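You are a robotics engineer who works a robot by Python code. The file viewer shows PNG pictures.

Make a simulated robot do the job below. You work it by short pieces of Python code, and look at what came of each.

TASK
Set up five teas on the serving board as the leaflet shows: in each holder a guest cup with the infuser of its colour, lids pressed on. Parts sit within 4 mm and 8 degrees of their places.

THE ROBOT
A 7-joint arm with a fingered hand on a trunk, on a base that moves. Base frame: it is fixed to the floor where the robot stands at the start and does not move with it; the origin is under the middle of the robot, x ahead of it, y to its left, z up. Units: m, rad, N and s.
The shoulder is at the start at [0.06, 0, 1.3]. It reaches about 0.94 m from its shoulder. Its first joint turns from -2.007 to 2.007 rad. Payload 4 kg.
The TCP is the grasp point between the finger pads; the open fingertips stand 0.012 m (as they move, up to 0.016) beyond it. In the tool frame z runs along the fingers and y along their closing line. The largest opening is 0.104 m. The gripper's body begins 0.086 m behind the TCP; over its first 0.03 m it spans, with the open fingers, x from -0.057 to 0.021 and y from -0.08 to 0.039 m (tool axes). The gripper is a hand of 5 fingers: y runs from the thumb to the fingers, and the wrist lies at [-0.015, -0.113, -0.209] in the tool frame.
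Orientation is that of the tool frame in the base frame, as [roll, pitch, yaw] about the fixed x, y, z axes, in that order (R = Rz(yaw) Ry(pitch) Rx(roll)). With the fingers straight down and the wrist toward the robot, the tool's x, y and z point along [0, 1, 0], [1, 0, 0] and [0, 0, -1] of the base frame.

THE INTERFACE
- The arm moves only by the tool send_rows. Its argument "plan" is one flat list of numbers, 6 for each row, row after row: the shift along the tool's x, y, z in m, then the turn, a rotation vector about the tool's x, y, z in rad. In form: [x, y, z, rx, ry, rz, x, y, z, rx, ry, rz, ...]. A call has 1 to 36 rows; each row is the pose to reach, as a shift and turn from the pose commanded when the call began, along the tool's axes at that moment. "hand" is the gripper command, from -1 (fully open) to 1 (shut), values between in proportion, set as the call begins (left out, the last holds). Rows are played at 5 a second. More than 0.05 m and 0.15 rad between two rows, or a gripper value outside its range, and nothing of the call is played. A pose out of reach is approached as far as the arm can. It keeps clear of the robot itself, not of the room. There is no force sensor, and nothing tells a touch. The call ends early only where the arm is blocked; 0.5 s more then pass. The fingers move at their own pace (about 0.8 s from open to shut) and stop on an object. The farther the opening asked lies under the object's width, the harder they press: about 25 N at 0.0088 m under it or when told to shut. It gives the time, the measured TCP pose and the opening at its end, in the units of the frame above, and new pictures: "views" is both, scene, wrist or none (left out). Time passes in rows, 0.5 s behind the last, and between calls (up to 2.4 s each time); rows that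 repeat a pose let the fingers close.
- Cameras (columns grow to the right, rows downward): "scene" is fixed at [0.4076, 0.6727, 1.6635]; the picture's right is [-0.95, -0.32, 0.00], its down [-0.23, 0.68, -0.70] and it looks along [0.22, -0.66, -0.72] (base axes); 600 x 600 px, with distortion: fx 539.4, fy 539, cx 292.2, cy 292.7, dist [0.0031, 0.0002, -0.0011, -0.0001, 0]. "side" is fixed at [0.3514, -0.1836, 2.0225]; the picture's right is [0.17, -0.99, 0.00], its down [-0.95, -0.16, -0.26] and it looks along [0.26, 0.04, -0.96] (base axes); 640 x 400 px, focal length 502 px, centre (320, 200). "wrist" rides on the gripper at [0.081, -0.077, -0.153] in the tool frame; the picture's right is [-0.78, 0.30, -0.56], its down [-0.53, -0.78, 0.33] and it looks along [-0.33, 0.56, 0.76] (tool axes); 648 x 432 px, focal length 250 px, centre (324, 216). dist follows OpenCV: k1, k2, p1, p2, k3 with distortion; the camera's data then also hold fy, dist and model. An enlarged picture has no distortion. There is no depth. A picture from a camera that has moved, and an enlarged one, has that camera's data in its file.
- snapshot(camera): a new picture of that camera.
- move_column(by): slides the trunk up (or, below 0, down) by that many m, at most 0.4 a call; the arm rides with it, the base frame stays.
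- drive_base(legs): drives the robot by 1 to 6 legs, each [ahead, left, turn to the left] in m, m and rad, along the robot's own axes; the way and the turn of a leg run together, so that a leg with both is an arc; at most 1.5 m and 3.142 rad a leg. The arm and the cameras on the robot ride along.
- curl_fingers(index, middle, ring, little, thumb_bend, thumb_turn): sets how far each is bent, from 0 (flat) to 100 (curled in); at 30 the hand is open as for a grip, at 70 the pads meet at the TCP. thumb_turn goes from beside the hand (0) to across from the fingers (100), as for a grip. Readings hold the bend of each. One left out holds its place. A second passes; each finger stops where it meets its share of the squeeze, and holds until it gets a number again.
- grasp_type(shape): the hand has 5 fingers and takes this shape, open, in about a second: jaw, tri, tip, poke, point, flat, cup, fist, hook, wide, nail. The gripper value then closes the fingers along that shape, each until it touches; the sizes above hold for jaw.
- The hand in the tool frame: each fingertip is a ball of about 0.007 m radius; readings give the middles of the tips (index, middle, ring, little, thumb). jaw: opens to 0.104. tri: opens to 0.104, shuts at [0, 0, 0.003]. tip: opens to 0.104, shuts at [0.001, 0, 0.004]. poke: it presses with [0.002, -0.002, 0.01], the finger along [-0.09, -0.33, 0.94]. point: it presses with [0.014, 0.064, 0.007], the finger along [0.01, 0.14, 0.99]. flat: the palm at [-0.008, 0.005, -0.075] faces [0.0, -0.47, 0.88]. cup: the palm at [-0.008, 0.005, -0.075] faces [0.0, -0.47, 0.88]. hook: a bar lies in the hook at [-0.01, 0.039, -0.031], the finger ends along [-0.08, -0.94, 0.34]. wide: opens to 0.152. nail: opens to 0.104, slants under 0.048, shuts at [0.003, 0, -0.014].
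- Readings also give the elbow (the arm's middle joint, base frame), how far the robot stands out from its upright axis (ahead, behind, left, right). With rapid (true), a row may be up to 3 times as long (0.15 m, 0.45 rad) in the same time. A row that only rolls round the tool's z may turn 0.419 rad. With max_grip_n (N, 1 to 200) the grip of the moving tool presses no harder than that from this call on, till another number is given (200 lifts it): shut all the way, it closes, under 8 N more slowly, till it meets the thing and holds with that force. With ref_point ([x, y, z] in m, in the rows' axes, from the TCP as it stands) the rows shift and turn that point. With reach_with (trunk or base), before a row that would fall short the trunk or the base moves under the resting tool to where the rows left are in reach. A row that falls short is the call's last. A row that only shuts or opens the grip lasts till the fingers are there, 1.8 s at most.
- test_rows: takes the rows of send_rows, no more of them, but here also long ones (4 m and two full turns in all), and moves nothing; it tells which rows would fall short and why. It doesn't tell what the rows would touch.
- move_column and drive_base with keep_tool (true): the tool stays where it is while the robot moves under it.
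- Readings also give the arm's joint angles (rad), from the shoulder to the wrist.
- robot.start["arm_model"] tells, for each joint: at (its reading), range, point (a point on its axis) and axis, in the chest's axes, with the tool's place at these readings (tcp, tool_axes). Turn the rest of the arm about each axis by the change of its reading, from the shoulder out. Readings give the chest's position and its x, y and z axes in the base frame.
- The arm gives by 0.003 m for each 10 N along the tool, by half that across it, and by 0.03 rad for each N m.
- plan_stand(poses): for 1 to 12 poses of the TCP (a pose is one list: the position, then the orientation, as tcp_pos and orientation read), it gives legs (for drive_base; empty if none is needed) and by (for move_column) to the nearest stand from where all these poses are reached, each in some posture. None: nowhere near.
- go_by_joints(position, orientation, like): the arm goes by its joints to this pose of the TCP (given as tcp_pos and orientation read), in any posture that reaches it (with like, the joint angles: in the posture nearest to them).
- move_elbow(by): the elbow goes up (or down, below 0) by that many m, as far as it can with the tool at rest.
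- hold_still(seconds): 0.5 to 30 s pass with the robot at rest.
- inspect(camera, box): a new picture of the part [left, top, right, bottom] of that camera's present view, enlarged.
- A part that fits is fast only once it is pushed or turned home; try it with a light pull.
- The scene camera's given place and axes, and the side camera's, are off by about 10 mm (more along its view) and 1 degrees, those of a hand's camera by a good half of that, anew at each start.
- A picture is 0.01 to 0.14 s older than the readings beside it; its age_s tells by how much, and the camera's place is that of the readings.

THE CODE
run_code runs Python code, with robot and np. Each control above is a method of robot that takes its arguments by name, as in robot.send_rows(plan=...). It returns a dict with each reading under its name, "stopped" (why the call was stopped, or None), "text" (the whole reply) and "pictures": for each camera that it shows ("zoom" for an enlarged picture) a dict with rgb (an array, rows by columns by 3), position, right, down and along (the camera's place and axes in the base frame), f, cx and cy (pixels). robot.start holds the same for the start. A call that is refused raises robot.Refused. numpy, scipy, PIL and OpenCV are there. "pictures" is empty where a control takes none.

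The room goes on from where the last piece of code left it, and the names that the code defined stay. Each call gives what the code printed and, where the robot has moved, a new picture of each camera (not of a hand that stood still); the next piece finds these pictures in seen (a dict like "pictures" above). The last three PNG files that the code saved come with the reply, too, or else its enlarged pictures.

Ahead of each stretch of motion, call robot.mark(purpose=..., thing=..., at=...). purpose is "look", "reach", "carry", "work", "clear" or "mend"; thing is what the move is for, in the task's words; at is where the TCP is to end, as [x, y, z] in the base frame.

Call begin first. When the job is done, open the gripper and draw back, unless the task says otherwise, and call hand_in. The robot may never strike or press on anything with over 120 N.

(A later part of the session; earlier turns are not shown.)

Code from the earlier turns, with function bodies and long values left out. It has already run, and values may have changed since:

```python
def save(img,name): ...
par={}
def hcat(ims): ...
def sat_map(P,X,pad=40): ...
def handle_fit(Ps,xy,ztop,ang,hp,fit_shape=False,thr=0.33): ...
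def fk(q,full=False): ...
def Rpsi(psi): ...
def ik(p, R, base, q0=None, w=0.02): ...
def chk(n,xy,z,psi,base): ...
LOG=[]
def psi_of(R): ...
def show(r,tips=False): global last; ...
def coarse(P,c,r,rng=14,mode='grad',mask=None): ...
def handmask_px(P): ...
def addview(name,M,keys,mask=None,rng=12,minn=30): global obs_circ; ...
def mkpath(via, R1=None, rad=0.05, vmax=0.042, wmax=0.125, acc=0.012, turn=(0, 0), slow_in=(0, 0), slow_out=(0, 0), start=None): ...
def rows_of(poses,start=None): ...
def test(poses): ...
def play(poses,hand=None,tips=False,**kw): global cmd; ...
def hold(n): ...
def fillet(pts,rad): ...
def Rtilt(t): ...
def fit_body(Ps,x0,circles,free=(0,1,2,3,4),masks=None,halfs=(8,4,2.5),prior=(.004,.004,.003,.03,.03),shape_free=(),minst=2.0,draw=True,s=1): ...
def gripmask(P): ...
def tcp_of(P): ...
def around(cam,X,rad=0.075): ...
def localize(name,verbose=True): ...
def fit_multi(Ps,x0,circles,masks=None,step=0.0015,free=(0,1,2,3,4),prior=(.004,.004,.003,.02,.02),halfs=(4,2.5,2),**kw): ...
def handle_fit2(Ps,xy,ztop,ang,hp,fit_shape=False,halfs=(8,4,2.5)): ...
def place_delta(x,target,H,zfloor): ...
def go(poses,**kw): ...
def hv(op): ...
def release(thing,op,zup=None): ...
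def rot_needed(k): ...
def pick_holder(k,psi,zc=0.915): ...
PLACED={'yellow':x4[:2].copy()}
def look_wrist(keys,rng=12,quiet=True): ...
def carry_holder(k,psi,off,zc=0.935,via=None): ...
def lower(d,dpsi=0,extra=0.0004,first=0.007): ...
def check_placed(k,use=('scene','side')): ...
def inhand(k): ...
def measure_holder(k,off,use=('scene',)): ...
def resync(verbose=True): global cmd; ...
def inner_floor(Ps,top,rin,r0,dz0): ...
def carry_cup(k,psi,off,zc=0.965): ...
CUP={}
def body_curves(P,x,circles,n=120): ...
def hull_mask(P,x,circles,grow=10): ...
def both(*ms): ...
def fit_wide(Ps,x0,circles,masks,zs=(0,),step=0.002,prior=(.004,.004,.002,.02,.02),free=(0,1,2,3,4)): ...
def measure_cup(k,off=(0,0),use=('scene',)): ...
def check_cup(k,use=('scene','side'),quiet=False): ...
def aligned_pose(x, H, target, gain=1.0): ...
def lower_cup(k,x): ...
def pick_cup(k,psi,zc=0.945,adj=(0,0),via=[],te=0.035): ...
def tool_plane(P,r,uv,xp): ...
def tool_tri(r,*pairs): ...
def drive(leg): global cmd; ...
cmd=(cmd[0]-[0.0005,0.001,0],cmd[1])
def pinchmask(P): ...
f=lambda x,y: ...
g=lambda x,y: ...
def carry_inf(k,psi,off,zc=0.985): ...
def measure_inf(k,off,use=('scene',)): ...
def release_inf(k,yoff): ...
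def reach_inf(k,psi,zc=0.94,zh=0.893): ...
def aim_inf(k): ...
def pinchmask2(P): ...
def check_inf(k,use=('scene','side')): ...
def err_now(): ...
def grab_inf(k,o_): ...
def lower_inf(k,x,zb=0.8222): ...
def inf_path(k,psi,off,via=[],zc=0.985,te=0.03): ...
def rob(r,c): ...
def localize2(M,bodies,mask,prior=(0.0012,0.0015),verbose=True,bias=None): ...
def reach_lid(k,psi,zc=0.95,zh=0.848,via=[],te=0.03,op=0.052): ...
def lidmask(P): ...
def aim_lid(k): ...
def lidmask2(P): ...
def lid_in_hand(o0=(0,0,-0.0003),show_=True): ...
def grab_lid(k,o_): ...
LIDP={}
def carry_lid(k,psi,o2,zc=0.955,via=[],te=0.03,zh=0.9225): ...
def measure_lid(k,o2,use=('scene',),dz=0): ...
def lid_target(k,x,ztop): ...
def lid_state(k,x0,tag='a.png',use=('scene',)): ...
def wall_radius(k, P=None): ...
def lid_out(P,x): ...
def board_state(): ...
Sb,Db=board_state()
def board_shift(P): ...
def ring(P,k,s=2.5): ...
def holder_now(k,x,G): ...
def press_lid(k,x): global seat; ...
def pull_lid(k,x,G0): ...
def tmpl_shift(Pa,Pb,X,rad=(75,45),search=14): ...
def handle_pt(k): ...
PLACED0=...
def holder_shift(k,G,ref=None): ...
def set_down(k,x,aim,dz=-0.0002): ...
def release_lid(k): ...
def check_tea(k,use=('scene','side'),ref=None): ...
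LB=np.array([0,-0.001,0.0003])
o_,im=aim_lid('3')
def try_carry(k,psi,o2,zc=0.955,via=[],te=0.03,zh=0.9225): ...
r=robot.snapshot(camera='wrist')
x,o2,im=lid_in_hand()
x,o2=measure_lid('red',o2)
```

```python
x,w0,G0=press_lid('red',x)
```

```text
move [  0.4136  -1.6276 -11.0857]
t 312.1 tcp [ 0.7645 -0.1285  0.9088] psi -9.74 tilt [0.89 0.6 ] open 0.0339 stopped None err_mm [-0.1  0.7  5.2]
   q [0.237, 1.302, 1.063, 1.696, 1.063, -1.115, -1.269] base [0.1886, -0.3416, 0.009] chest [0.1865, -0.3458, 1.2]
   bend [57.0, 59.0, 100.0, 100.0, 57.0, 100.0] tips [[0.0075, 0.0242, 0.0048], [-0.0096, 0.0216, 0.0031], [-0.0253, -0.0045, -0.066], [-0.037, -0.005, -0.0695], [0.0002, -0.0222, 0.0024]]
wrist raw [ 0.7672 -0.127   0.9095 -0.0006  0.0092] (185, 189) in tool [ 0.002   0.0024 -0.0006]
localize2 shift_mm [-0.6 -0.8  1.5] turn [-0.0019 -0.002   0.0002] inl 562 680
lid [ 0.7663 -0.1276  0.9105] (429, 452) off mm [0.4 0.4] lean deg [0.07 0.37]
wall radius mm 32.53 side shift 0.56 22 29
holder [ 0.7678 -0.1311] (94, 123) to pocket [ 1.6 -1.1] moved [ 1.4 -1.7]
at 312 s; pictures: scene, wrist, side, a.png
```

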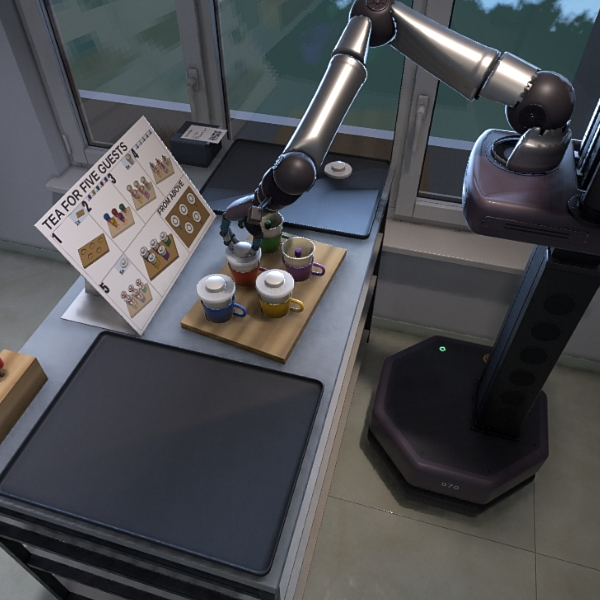

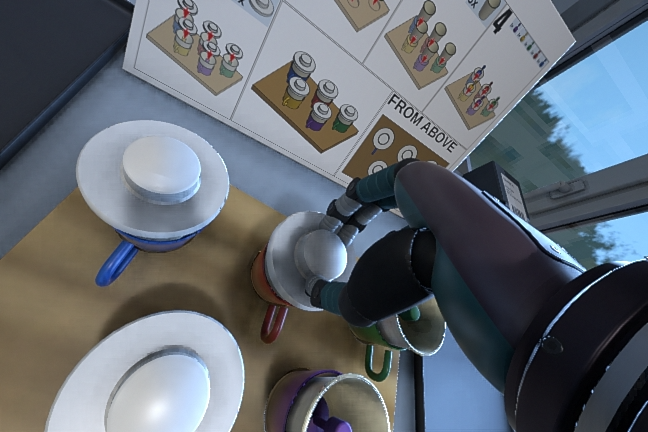

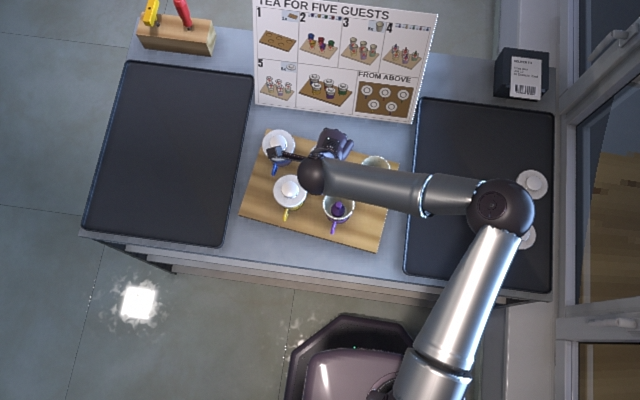

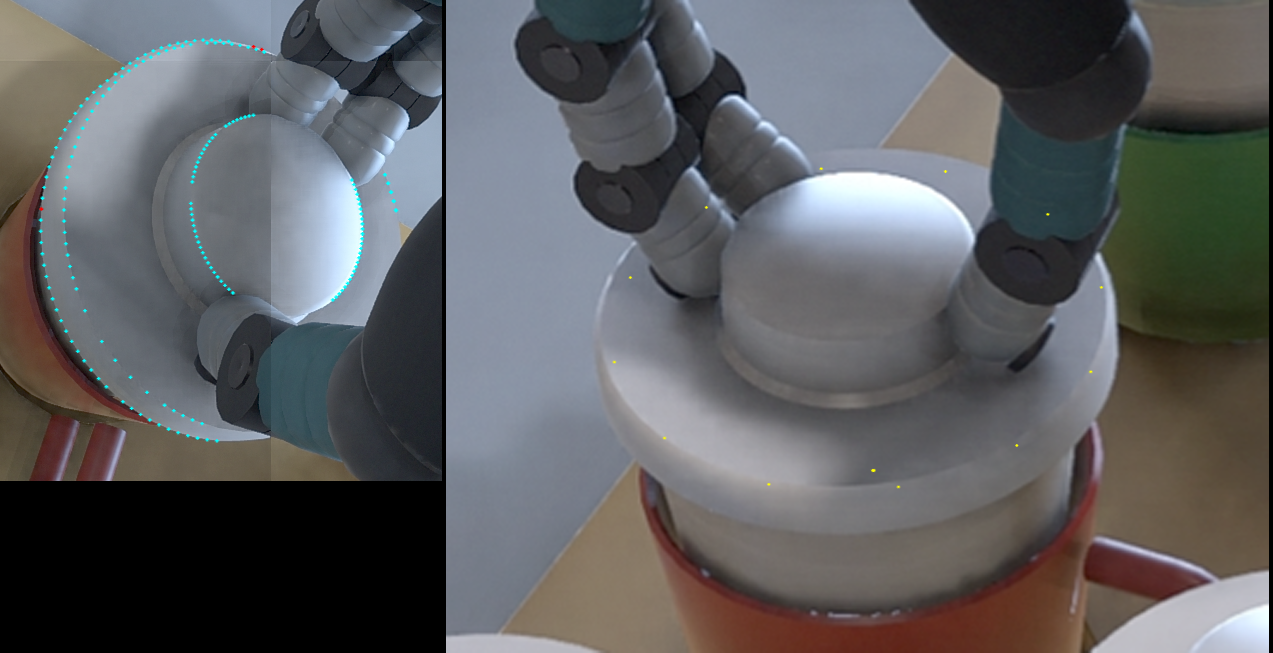

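```python
x,w1,h=pull_lid('red',x,G0)
G=around('scene',[*CUP['red'],0.895]);holder_shift('red',G,Sb)
```

```text
t 313.4 tcp [ 0.7643 -0.1283  0.9159] psi -9.73 tilt [0.74 0.4 ] open 0.0339 stopped None err_mm [-0.3  0.9  0.5]
   q [0.244, 1.299, 1.079, 1.705, 1.068, -1.133, -1.278] base [0.1887, -0.3416, 0.009] chest [0.1894, -0.3458, 1.1978]
   bend [57.0, 58.0, 100.0, 100.0, 57.0, 100.0] tips [[0.0075, 0.0242, 0.0048], [-0.0069, 0.0234, 0.0028], [-0.0253, -0.0045, -0.066], [-0.037, -0.005, -0.0695], [0.0002, -0.0222, 0.0024]]
wrist raw [ 0.7665 -0.1257  0.9145  0.001   0.0144] (190, 194) in tool [0.0029 0.0017 0.0014]
localize2 shift_mm [-0.1 -1.9  1.3] turn [-0.0022 -0.002  -0.001 ] inl 605 688
lid [ 0.766  -0.1275  0.9156] (440, 462) off mm [0.1 0.6] lean deg [0.37 0.76]
wall radius mm 31.8 side shift 0.22 40 40
holder [ 0.7681 -0.1316] (106, 126) to pocket [ 1.9 -1.6] moved [ 1.7 -2.2]
red holder shift by handle [-5.9  0.9] 0.81 by rim [0.1 0.3] 0.77
at 313 s; pictures: scene, wrist, side, a.png, b.png
```

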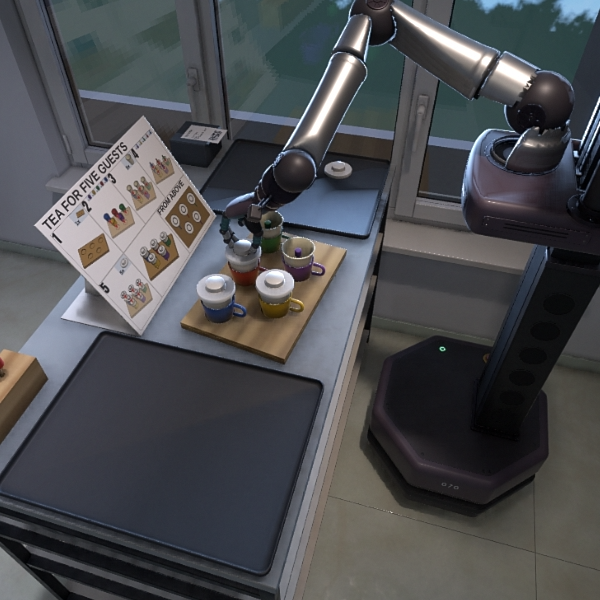

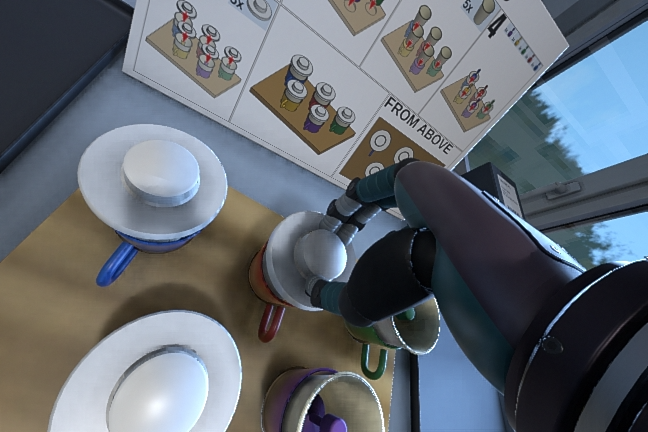

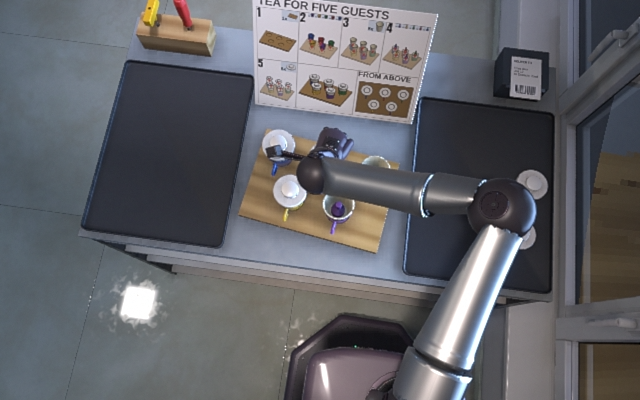

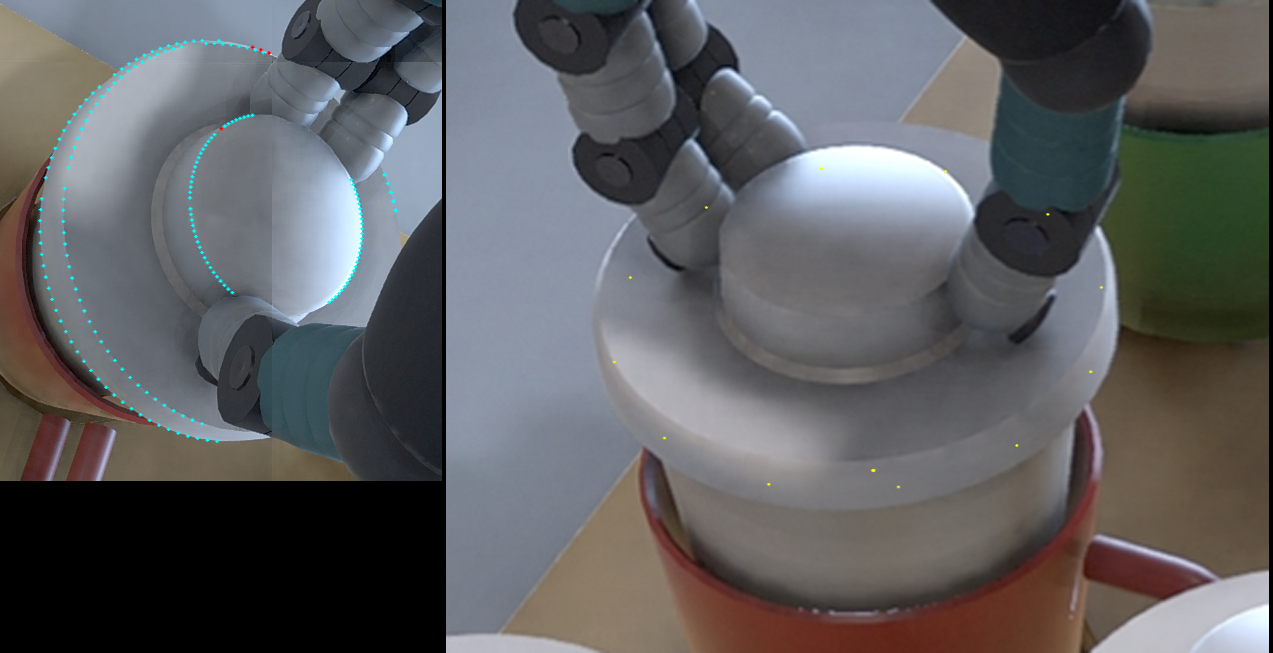

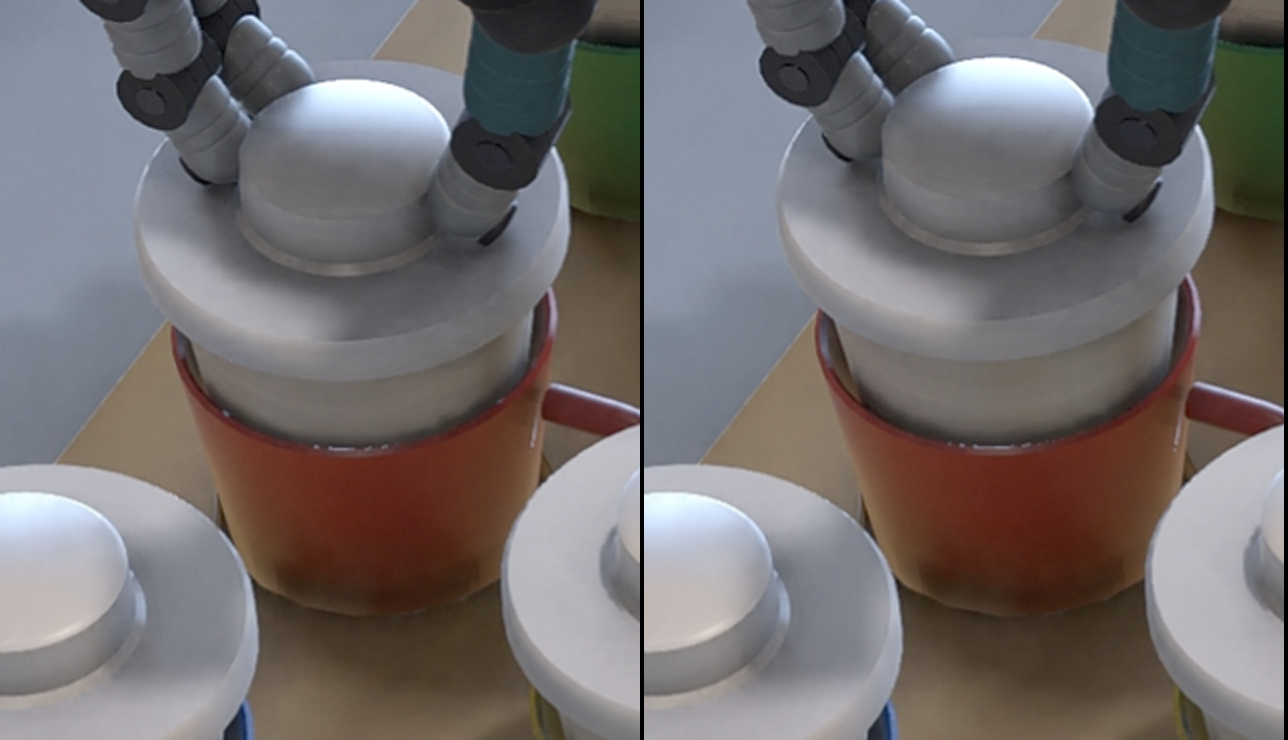

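```python
set_down('red',x,0.5*(PLACED['red']+par['P_red']))
x=lid_state('red',x);print((x[:2]-par['P_red'])*1000)
```

```text
shift [ 0.6595 -1.5637  0.    ]
t 314.2 tcp [ 0.766  -0.1295  0.9128] psi -9.73 tilt [0.74 0.4 ] open 0.0339 stopped None err_mm [0.7 1.3 1.6]
   q [0.246, 1.304, 1.073, 1.703, 1.063, -1.127, -1.278] base [0.1887, -0.3416, 0.009] chest [0.1894, -0.3458, 1.1978]
   bend [57.0, 58.0, 100.0, 100.0, 57.0, 100.0] tips [[0.0075, 0.0242, 0.0048], [-0.0069, 0.0234, 0.0028], [-0.0253, -0.0045, -0.066], [-0.037, -0.005, -0.0695], [0.0002, -0.0222, 0.0024]]
wrist raw [ 0.7675 -0.1288  0.9125  0.0015  0.0147] (187, 192) in tool [0.0009 0.0013 0.0003]
localize2 shift_mm [-0.  -0.7  0.2] turn [-0.0019 -0.0024 -0.0015] inl 599 684
lid [ 0.7671 -0.1293  0.9124] (427, 449) off mm [ 1.3 -1.2] lean deg [0.31 0.73]
[0.8827 0.7145]
at 314 s; pictures: scene, wrist, side, a.png
```

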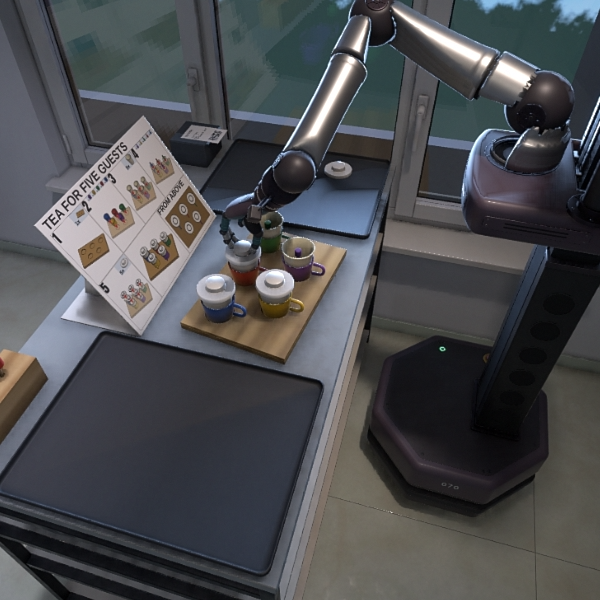

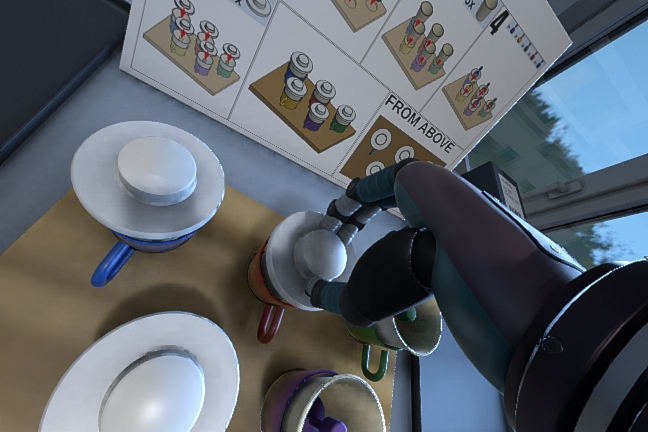

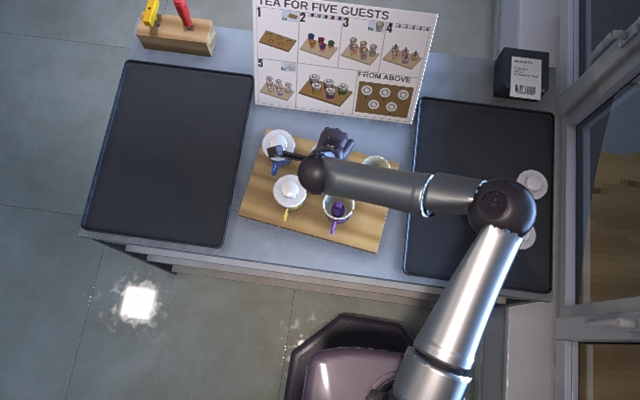

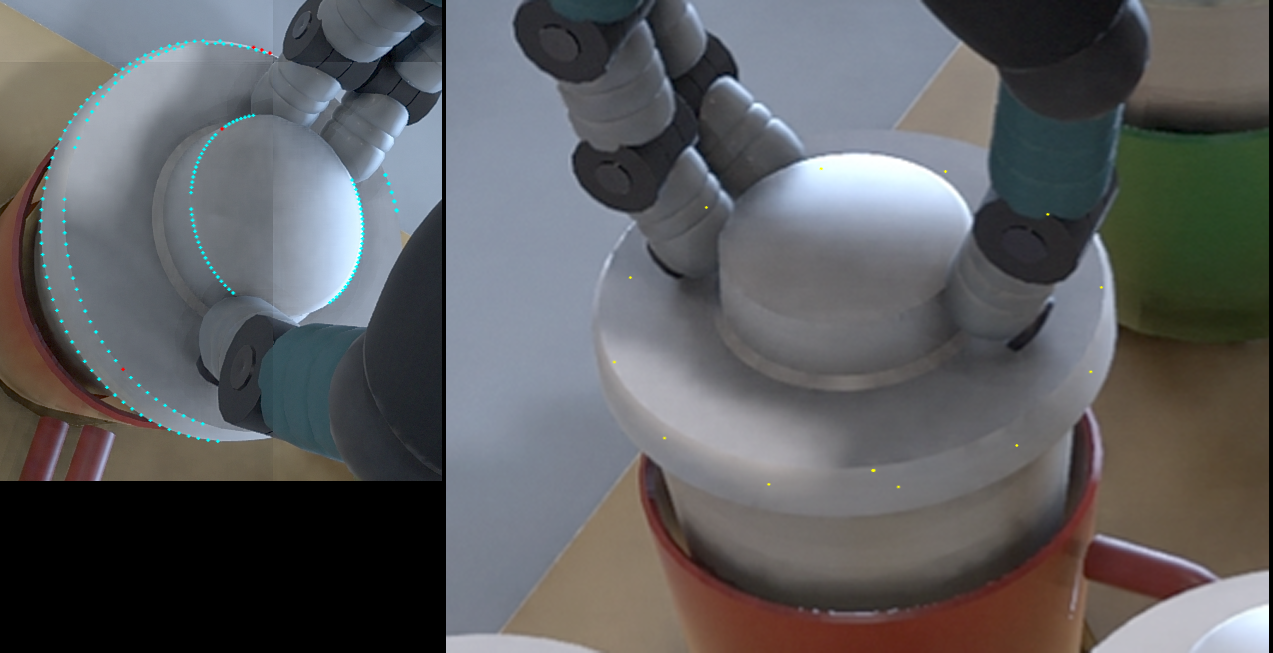

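```python
p,R=cmd
play([(p+[-0.0003,0,-0.0009],R)],tips=True);LOG[-1][0]['contact']=True
x=lid_state('red',x);print((x[:2]-par['P_red'])*1000);wall_radius('red')
```

```text
t 314.6 tcp [ 0.7654 -0.1305  0.9107] psi -9.73 tilt [0.74 0.4 ] open 0.0339 stopped None err_mm [0.4 0.3 0.4]
   q [0.246, 1.304, 1.072, 1.705, 1.059, -1.126, -1.274] base [0.1886, -0.3416, 0.009] chest [0.1893, -0.3458, 1.1978]
   bend [57.0, 58.0, 100.0, 100.0, 57.0, 100.0] tips [[0.0075, 0.0242, 0.0048], [-0.0069, 0.0234, 0.0028], [-0.0253, -0.0045, -0.066], [-0.037, -0.005, -0.0695], [0.0002, -0.0222, 0.0024]]
wrist raw [ 0.7664 -0.1295  0.9114  0.0012  0.0127] (174, 179) in tool [ 0.0012  0.0008 -0.0007]
localize2 shift_mm [ 0.4 -0.8  0.5] turn [-0.0013 -0.0032 -0.0001] inl 598 685
lid [ 0.7666 -0.1299  0.9115] (418, 442) off mm [ 0.7 -1.9] lean deg [0.2  0.55]
[0.3339 0.0942]
wall radius mm 32.03 side shift -0.17 34 38
at 315 s; pictures: scene, wrist, side, a.png
```

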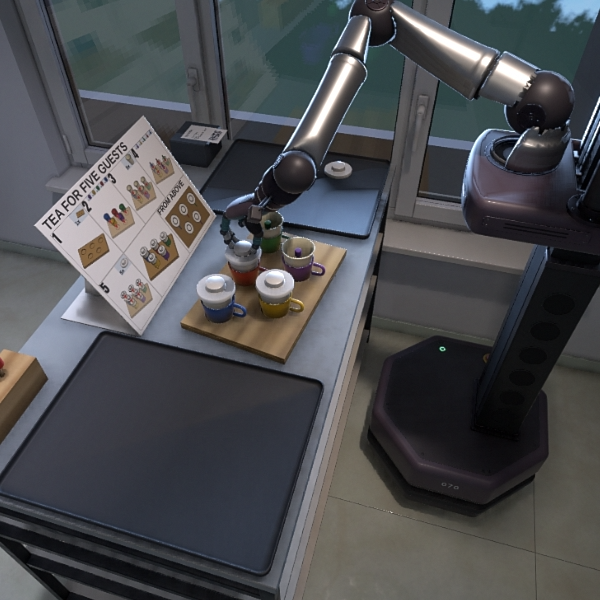

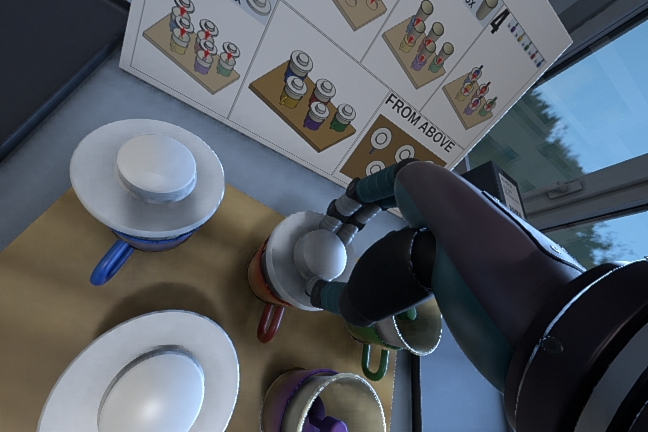

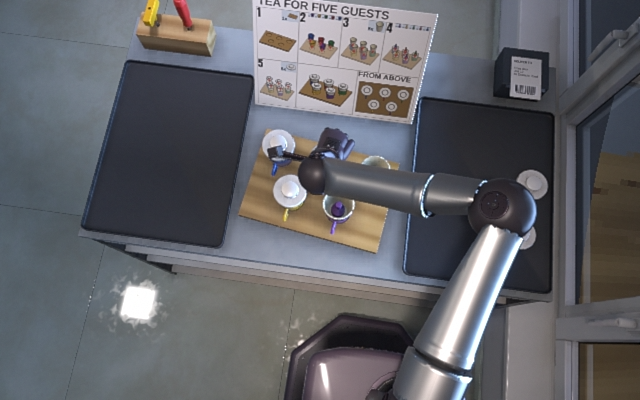

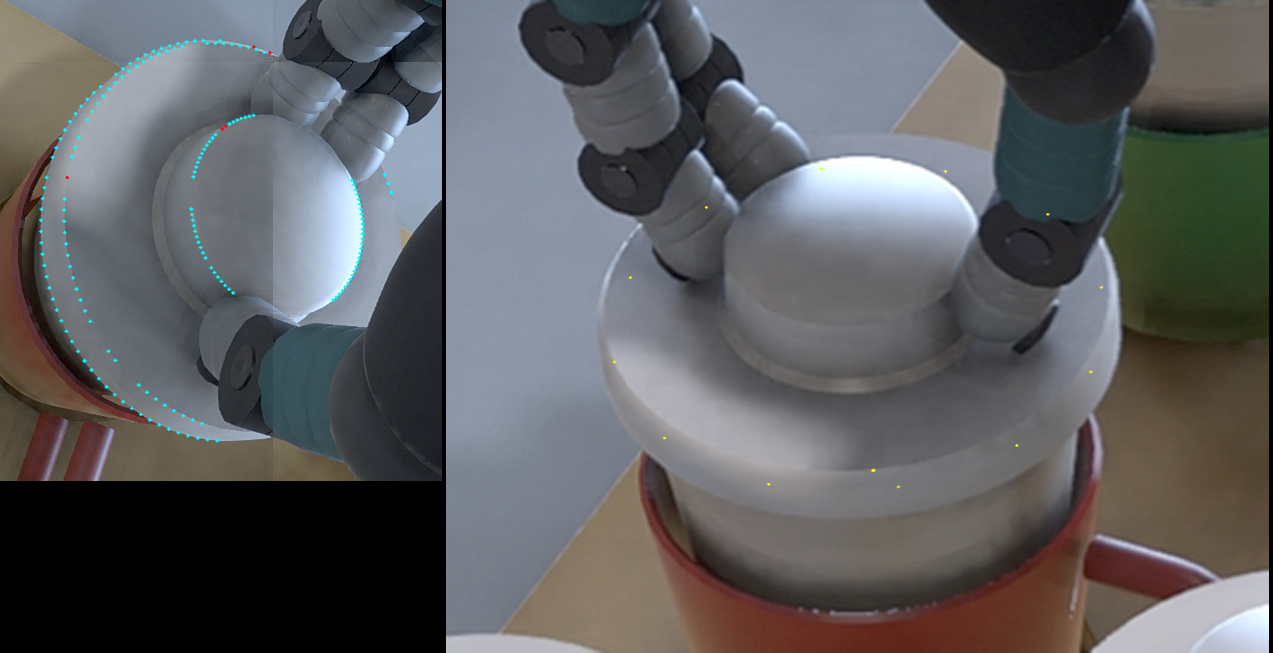

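```python
LIDP['red']=x.copy();CUP['red']=x[:2].copy()
release_lid('red');resync()
reach_lid('4',-25,zc=0.95,zh=0.848)
o_,im=aim_lid('4')
im2=check_tea('red');save(hcat([im,im2]),'a.png');print(last['elbow'])
```

```text
t 316.5 tcp [ 0.7653 -0.1291  0.9271] psi -9.73 tilt [0.74 0.4 ] open 0.047 stopped None err_mm [ 0.3  1.7 -0.2]
   q [0.251, 1.271, 1.093, 1.712, 1.096, -1.134, -1.295] base [0.1887, -0.3416, 0.009] chest [0.1893, -0.3459, 1.1978]
resync mm [-0.24  0.05  0.03] deg [-0.02  -0.044  0.017] rms [1.06 0.97 0.69 1.05 1.44 1.1 ]
t 320.6 tcp [ 0.8068 -0.654   0.8466] psi -24.97 tilt [-0.19  0.21] open 0.0516 stopped None err_mm [-0.8 -0.9 -1.4]
   q [1.066, 1.379, 0.85, 1.356, 1.258, -0.468, -2.037] base [0.1887, -0.3416, 0.009] chest [0.1896, -0.3475, 1.1988]
   bend [50.0, 50.0, 95.0, 96.0, 50.0, 100.0] tips [[0.0084, 0.0331, 0.0041], [-0.0082, 0.0331, 0.0031], [-0.0252, -0.007, -0.0547], [-0.0358, -0.0077, -0.0619], [0.0005, -0.0339, 0.0032]]
knob in tool [-0.0007  0.0036  0.022 ] (266, 278) map [ 0.0022 -0.0019 -0.0003]
red lid [ 0.7668 -0.1302  0.9113] (584, 632) lean [ 0.1  -0.18] to pocket [ 0.6 -0.2]
red holder shift by handle [-6.2  0.7] 0.8 by rim [0.3 0.1] 0.76
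   holder to pocket [-6.   1.3] lid to holder [ 6.6 -1.5]
[0.415, -0.6443, 1.2638]
at 321 s; pictures: scene, wrist, side, a.png
```

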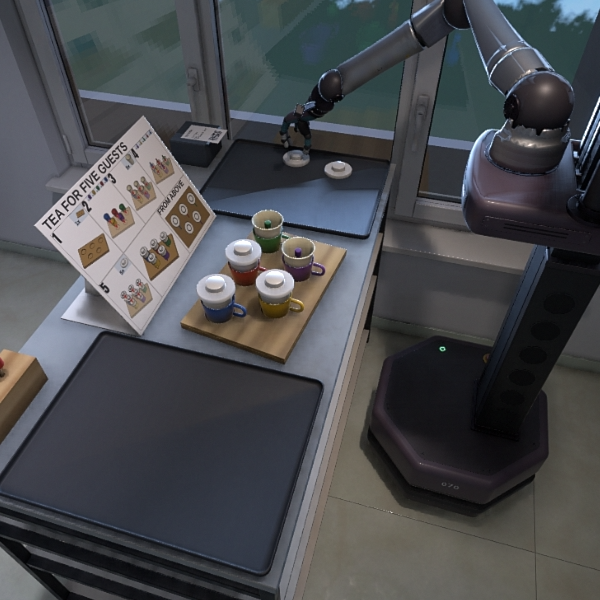

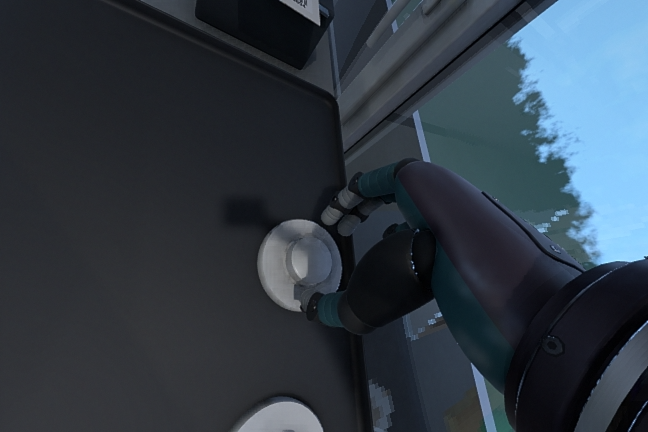

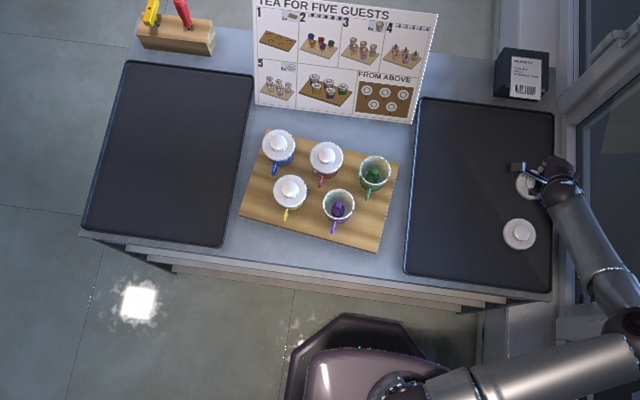

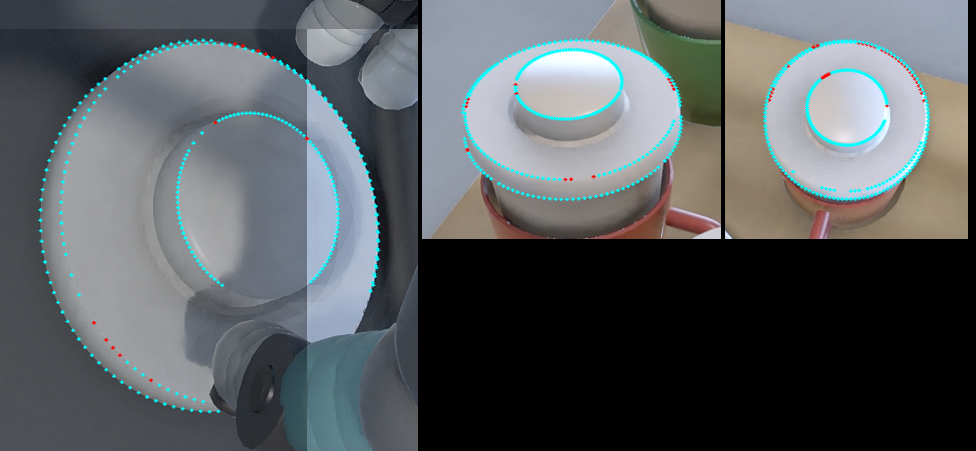

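```python
PLACED['red']=PLACED0['red']+[0.0003,0.0001]
x,o2,im=grab_lid('4',o_);save(im,'a.png')
for psi in (-10,-15,-20): try_carry('green',psi,o2)
```

```text
t 322.6 tcp [ 0.811  -0.6546  0.8251] psi -25.08 tilt [-0.32  0.21] open 0.0516 stopped None err_mm [ 1.   0.9 -0. ]
   q [1.052, 1.438, 0.846, 1.312, 1.208, -0.463, -2.016] base [0.1887, -0.3416, 0.009] chest [0.1878, -0.3476, 1.1997]
t 323.8 tcp [ 0.8106 -0.6547  0.8251] psi -25.08 tilt [-0.32  0.21] open 0.032 stopped None err_mm [ 0.6  0.8 -0. ]
   q [1.052, 1.438, 0.846, 1.312, 1.206, -0.463, -2.014] base [0.1887, -0.3416, 0.009] chest [0.1877, -0.3476, 1.1997]
   bend [58.0, 58.0, 99.0, 100.0, 58.0, 100.0] tips [[0.008, 0.0228, 0.0041], [-0.0095, 0.0226, 0.0037], [-0.0249, -0.0067, -0.0613], [-0.0352, -0.0067, -0.0672], [0.0006, -0.0226, 0.0029]]
held [ 0.8114 -0.6556  0.8248 -0.0022 -0.0014] (168, 175) in tool [-0.0005  0.0012  0.0003]
-10 19 every row is in reach
fingertips at the last pose, as now bent (base frame): [[0.775, -0.243, 0.918], [0.772, -0.261, 0.918], [0.74, -0.271, 0.983], [0.738, -0.282, 0.989], [0.728, -0.244, 0.919]]
-15 19 every row is in reach
fingertips at the last pose, as now bent (base frame): [[0.776, -0.245, 0.918], [0.771, -0.262, 0.918], [0.738, -0.27, 0.983], [0.735, -0.281, 0.989], [0.729, -0.242, 0.919]]
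-20 19 every row is in reach
fingertips at the last pose, as now bent (base frame): [[0.776, -0.247, 0.918], [0.77, -0.264, 0.918], [0.736, -0.269, 0.983], [0.732, -0.279, 0.989], [0.73, -0.24, 0.919]]
at 324 s; pictures: scene, wrist, side, a.png
```

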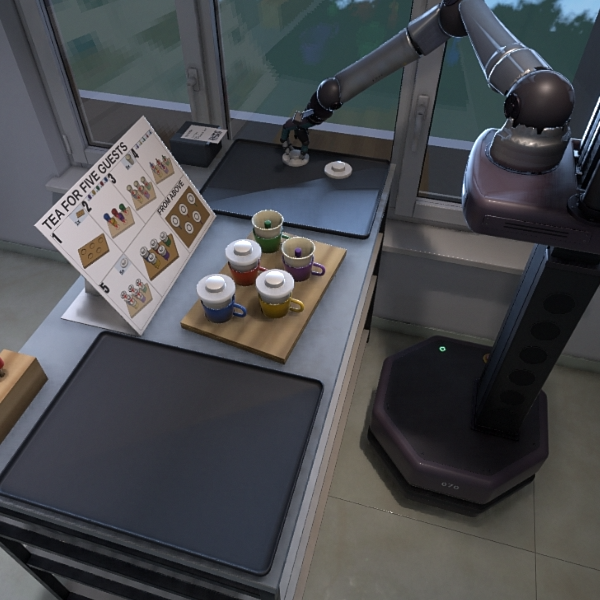

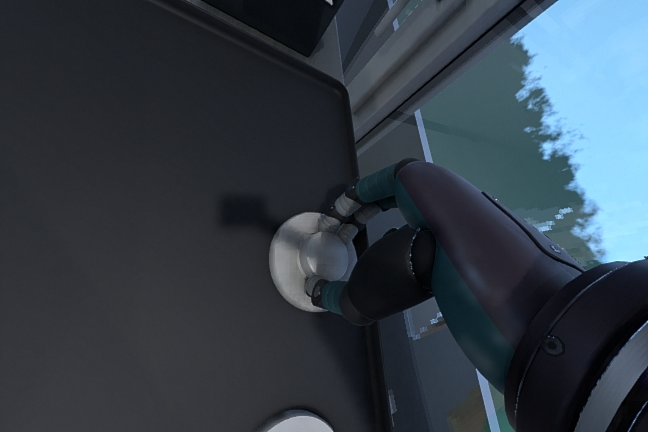

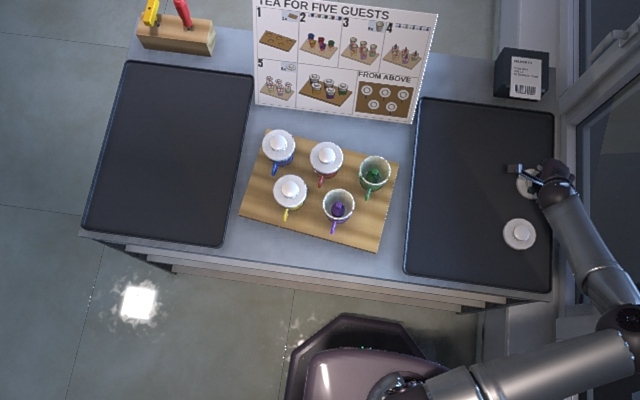

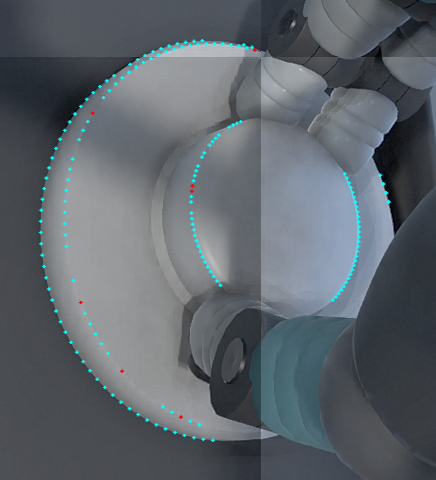

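```python
carry_lid('green',-15,o2)
x,o2=measure_lid('green',o2)
```

```text
t 328.7 tcp [ 0.751  -0.2466  0.9224] psi -14.94 tilt [-0.14  0.04] open 0.0323 stopped None err_mm [-0.2  1.4 -0.1]
   q [0.513, 1.187, 1.04, 1.89, 1.061, -1.044, -1.255] base [0.1887, -0.3416, 0.009] chest [0.1885, -0.345, 1.1992]
   bend [58.0, 58.0, 100.0, 100.0, 58.0, 100.0] tips [[0.008, 0.0228, 0.0041], [-0.0095, 0.0226, 0.0037], [-0.0243, -0.0044, -0.0662], [-0.0371, -0.0059, -0.0713], [-0.001, -0.0225, 0.003]]
wrist raw [ 0.754  -0.2485  0.9226 -0.0034 -0.02  ] (170, 177) in tool [-0.001   0.0034 -0.0002]
localize2 shift_mm [-2.  -0.8  0.8] turn [ 0.     -0.0028 -0.0005] inl 559 585
wrist [ 0.7519 -0.2488  0.9231 -0.0021 -0.0226] (171, 178)
fixed cams [-0.0001  0.0006] (241, 262)
all [ 0.7521 -0.249   0.9226 -0.0083 -0.0203] (400, 424)
skirt to cup mm [-0.0265  1.0838] lean deg [-0.4748 -1.1615]
at 329 s; pictures: scene, wrist, side, a.png
```

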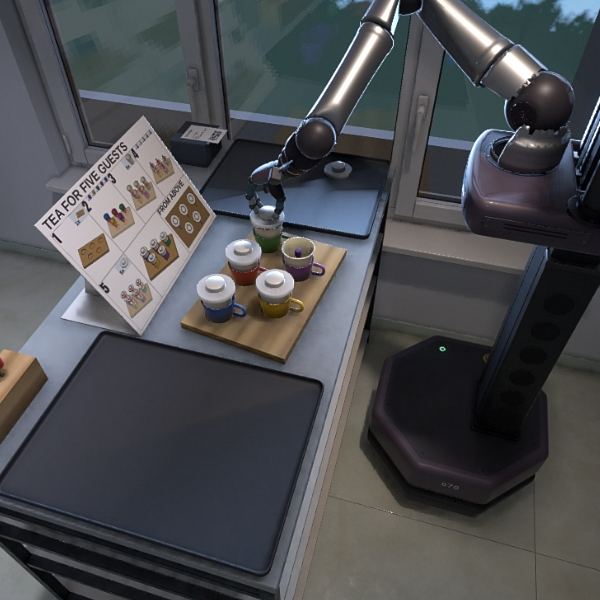

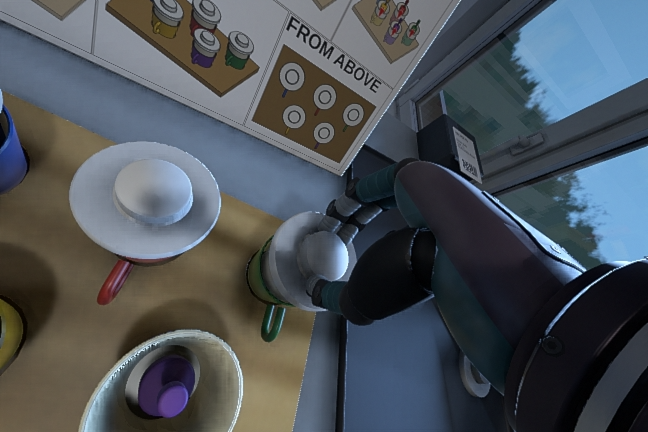

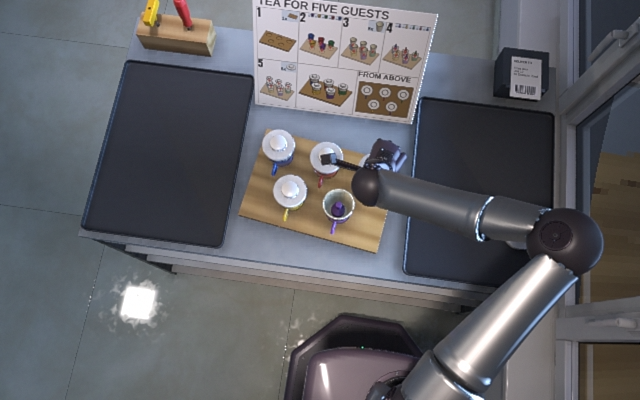

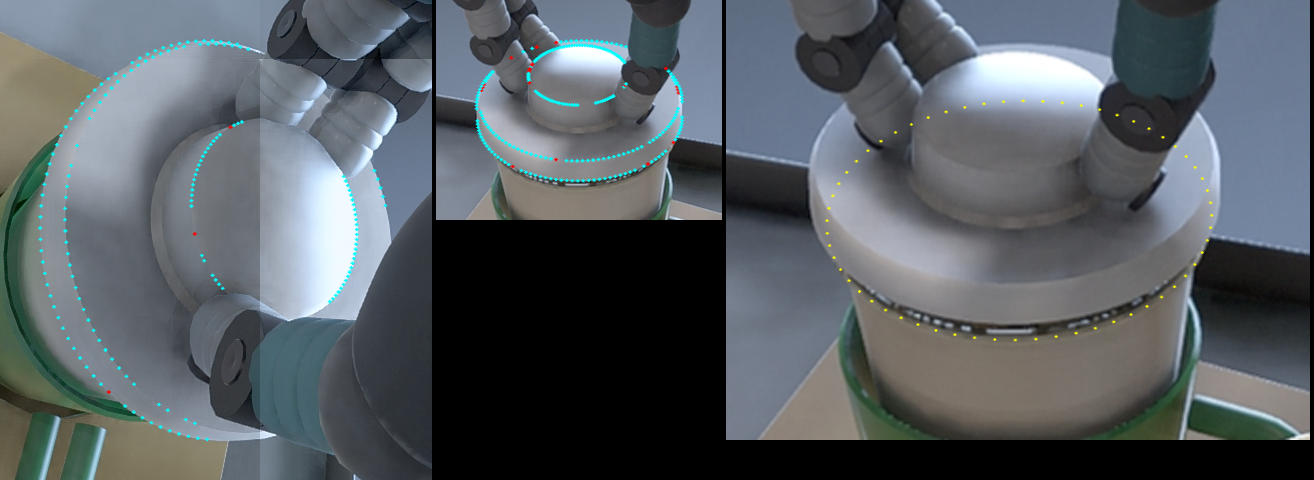

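```python
o2=np.array([-0.0008,0.0018,0.0])
x,w0,G0=press_lid('green',x)
```

```text
move [  0.0355  -0.2546 -11.063 ]
t 330.7 tcp [ 0.7515 -0.2469  0.9097] psi -15.06 tilt [-0.24 -0.77] open 0.0331 stopped None err_mm [0.2 1.4 6.1]
   q [0.489, 1.211, 1.011, 1.868, 1.042, -1.042, -1.246] base [0.1886, -0.3416, 0.009] chest [0.1883, -0.3456, 1.1993]
   bend [58.0, 58.0, 100.0, 100.0, 58.0, 100.0] tips [[0.0093, 0.0239, 0.0035], [-0.009, 0.0229, 0.0031], [-0.0243, -0.0044, -0.0662], [-0.0371, -0.0059, -0.0713], [-0.001, -0.0225, 0.003]]
wrist raw [ 0.7546 -0.2479  0.9097  0.0038  0.0047] (175, 178) in tool [-0.0001  0.0033  0.    ]
localize2 shift_mm [-2.1 -1.2  1.1] turn [ 0.0001 -0.0026  0.0007] inl 498 530
lid [ 0.7526 -0.2488  0.9101] (416, 441) off mm [0.4 1. ] lean deg [0.04 0.13]
wall radius mm 32.77 side shift 0.74 29 31
holder [ 0.7547 -0.2516] (74, 103) to pocket [ 2.4 -2.6] moved [ 1.4 -2.2]
at 331 s; pictures: scene, wrist, side, a.png
```

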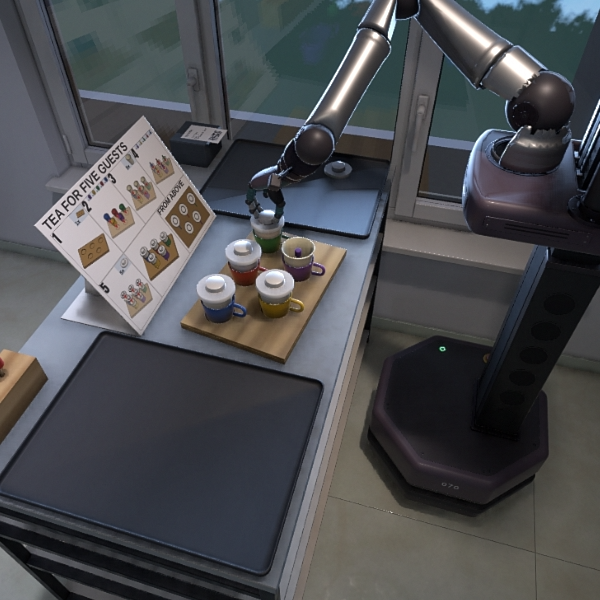

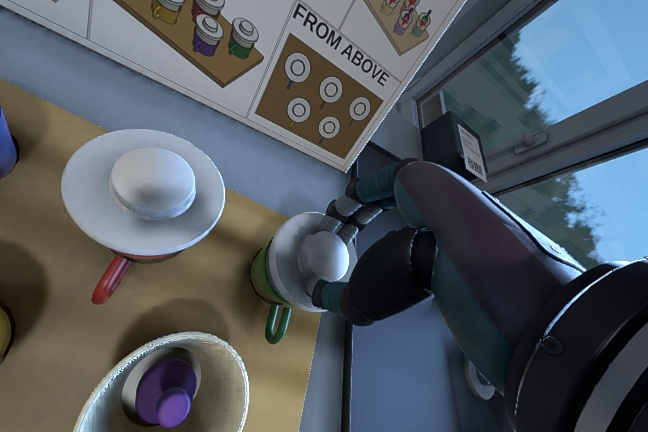

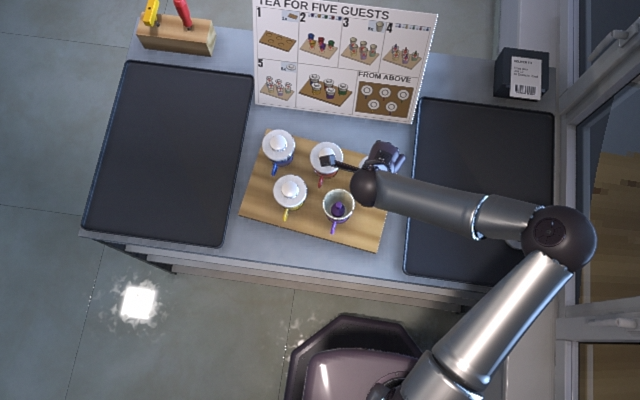

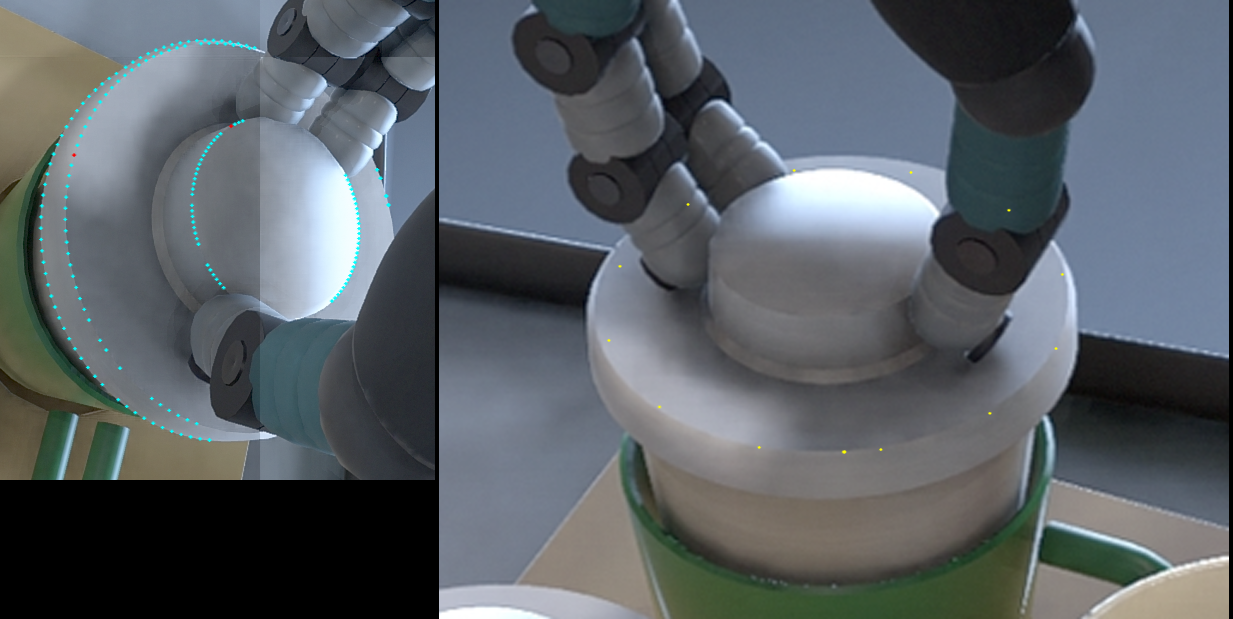

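```python
x,w1,h=pull_lid('green',x,G0)
G=around('scene',[*CUP['green'],0.895]);holder_shift('green',G,Sb)
```

```text
t 332.0 tcp [ 0.7509 -0.2483  0.914 ] psi -15.06 tilt [-0.38 -0.85] open 0.033 stopped None err_mm [-0.4 -0.  -1.4]
   q [0.499, 1.206, 1.026, 1.878, 1.049, -1.054, -1.253] base [0.1887, -0.3416, 0.009] chest [0.1909, -0.3455, 1.1984]
   bend [57.0, 58.0, 100.0, 100.0, 58.0, 100.0] tips [[0.0086, 0.0229, 0.0038], [-0.0088, 0.0245, 0.0038], [-0.0243, -0.0044, -0.0662], [-0.0371, -0.0059, -0.0713], [-0.001, -0.0225, 0.003]]
wrist raw [ 0.7529 -0.2491  0.9138  0.0114  0.0238] (185, 186) in tool [-0.0002  0.0021  0.0002]
localize2 shift_mm [-0.7 -0.9  1. ] turn [-0.0004 -0.0032  0.0006] inl 528 562
lid [ 0.7522 -0.2497  0.9141] (430, 452) off mm [-0.1  0.1] lean deg [0.47 1.24]
wall radius mm 32.01 side shift -0.53 36 38
holder [ 0.7544 -0.2522] (103, 132) to pocket [ 2.1 -3.2] moved [ 1.1 -2.7]
green holder shift by handle [-0.3 -0.2] 0.89 by rim [-0.3 -0.4] 0.83
at 332 s; pictures: scene, wrist, side, a.png, b.png
```

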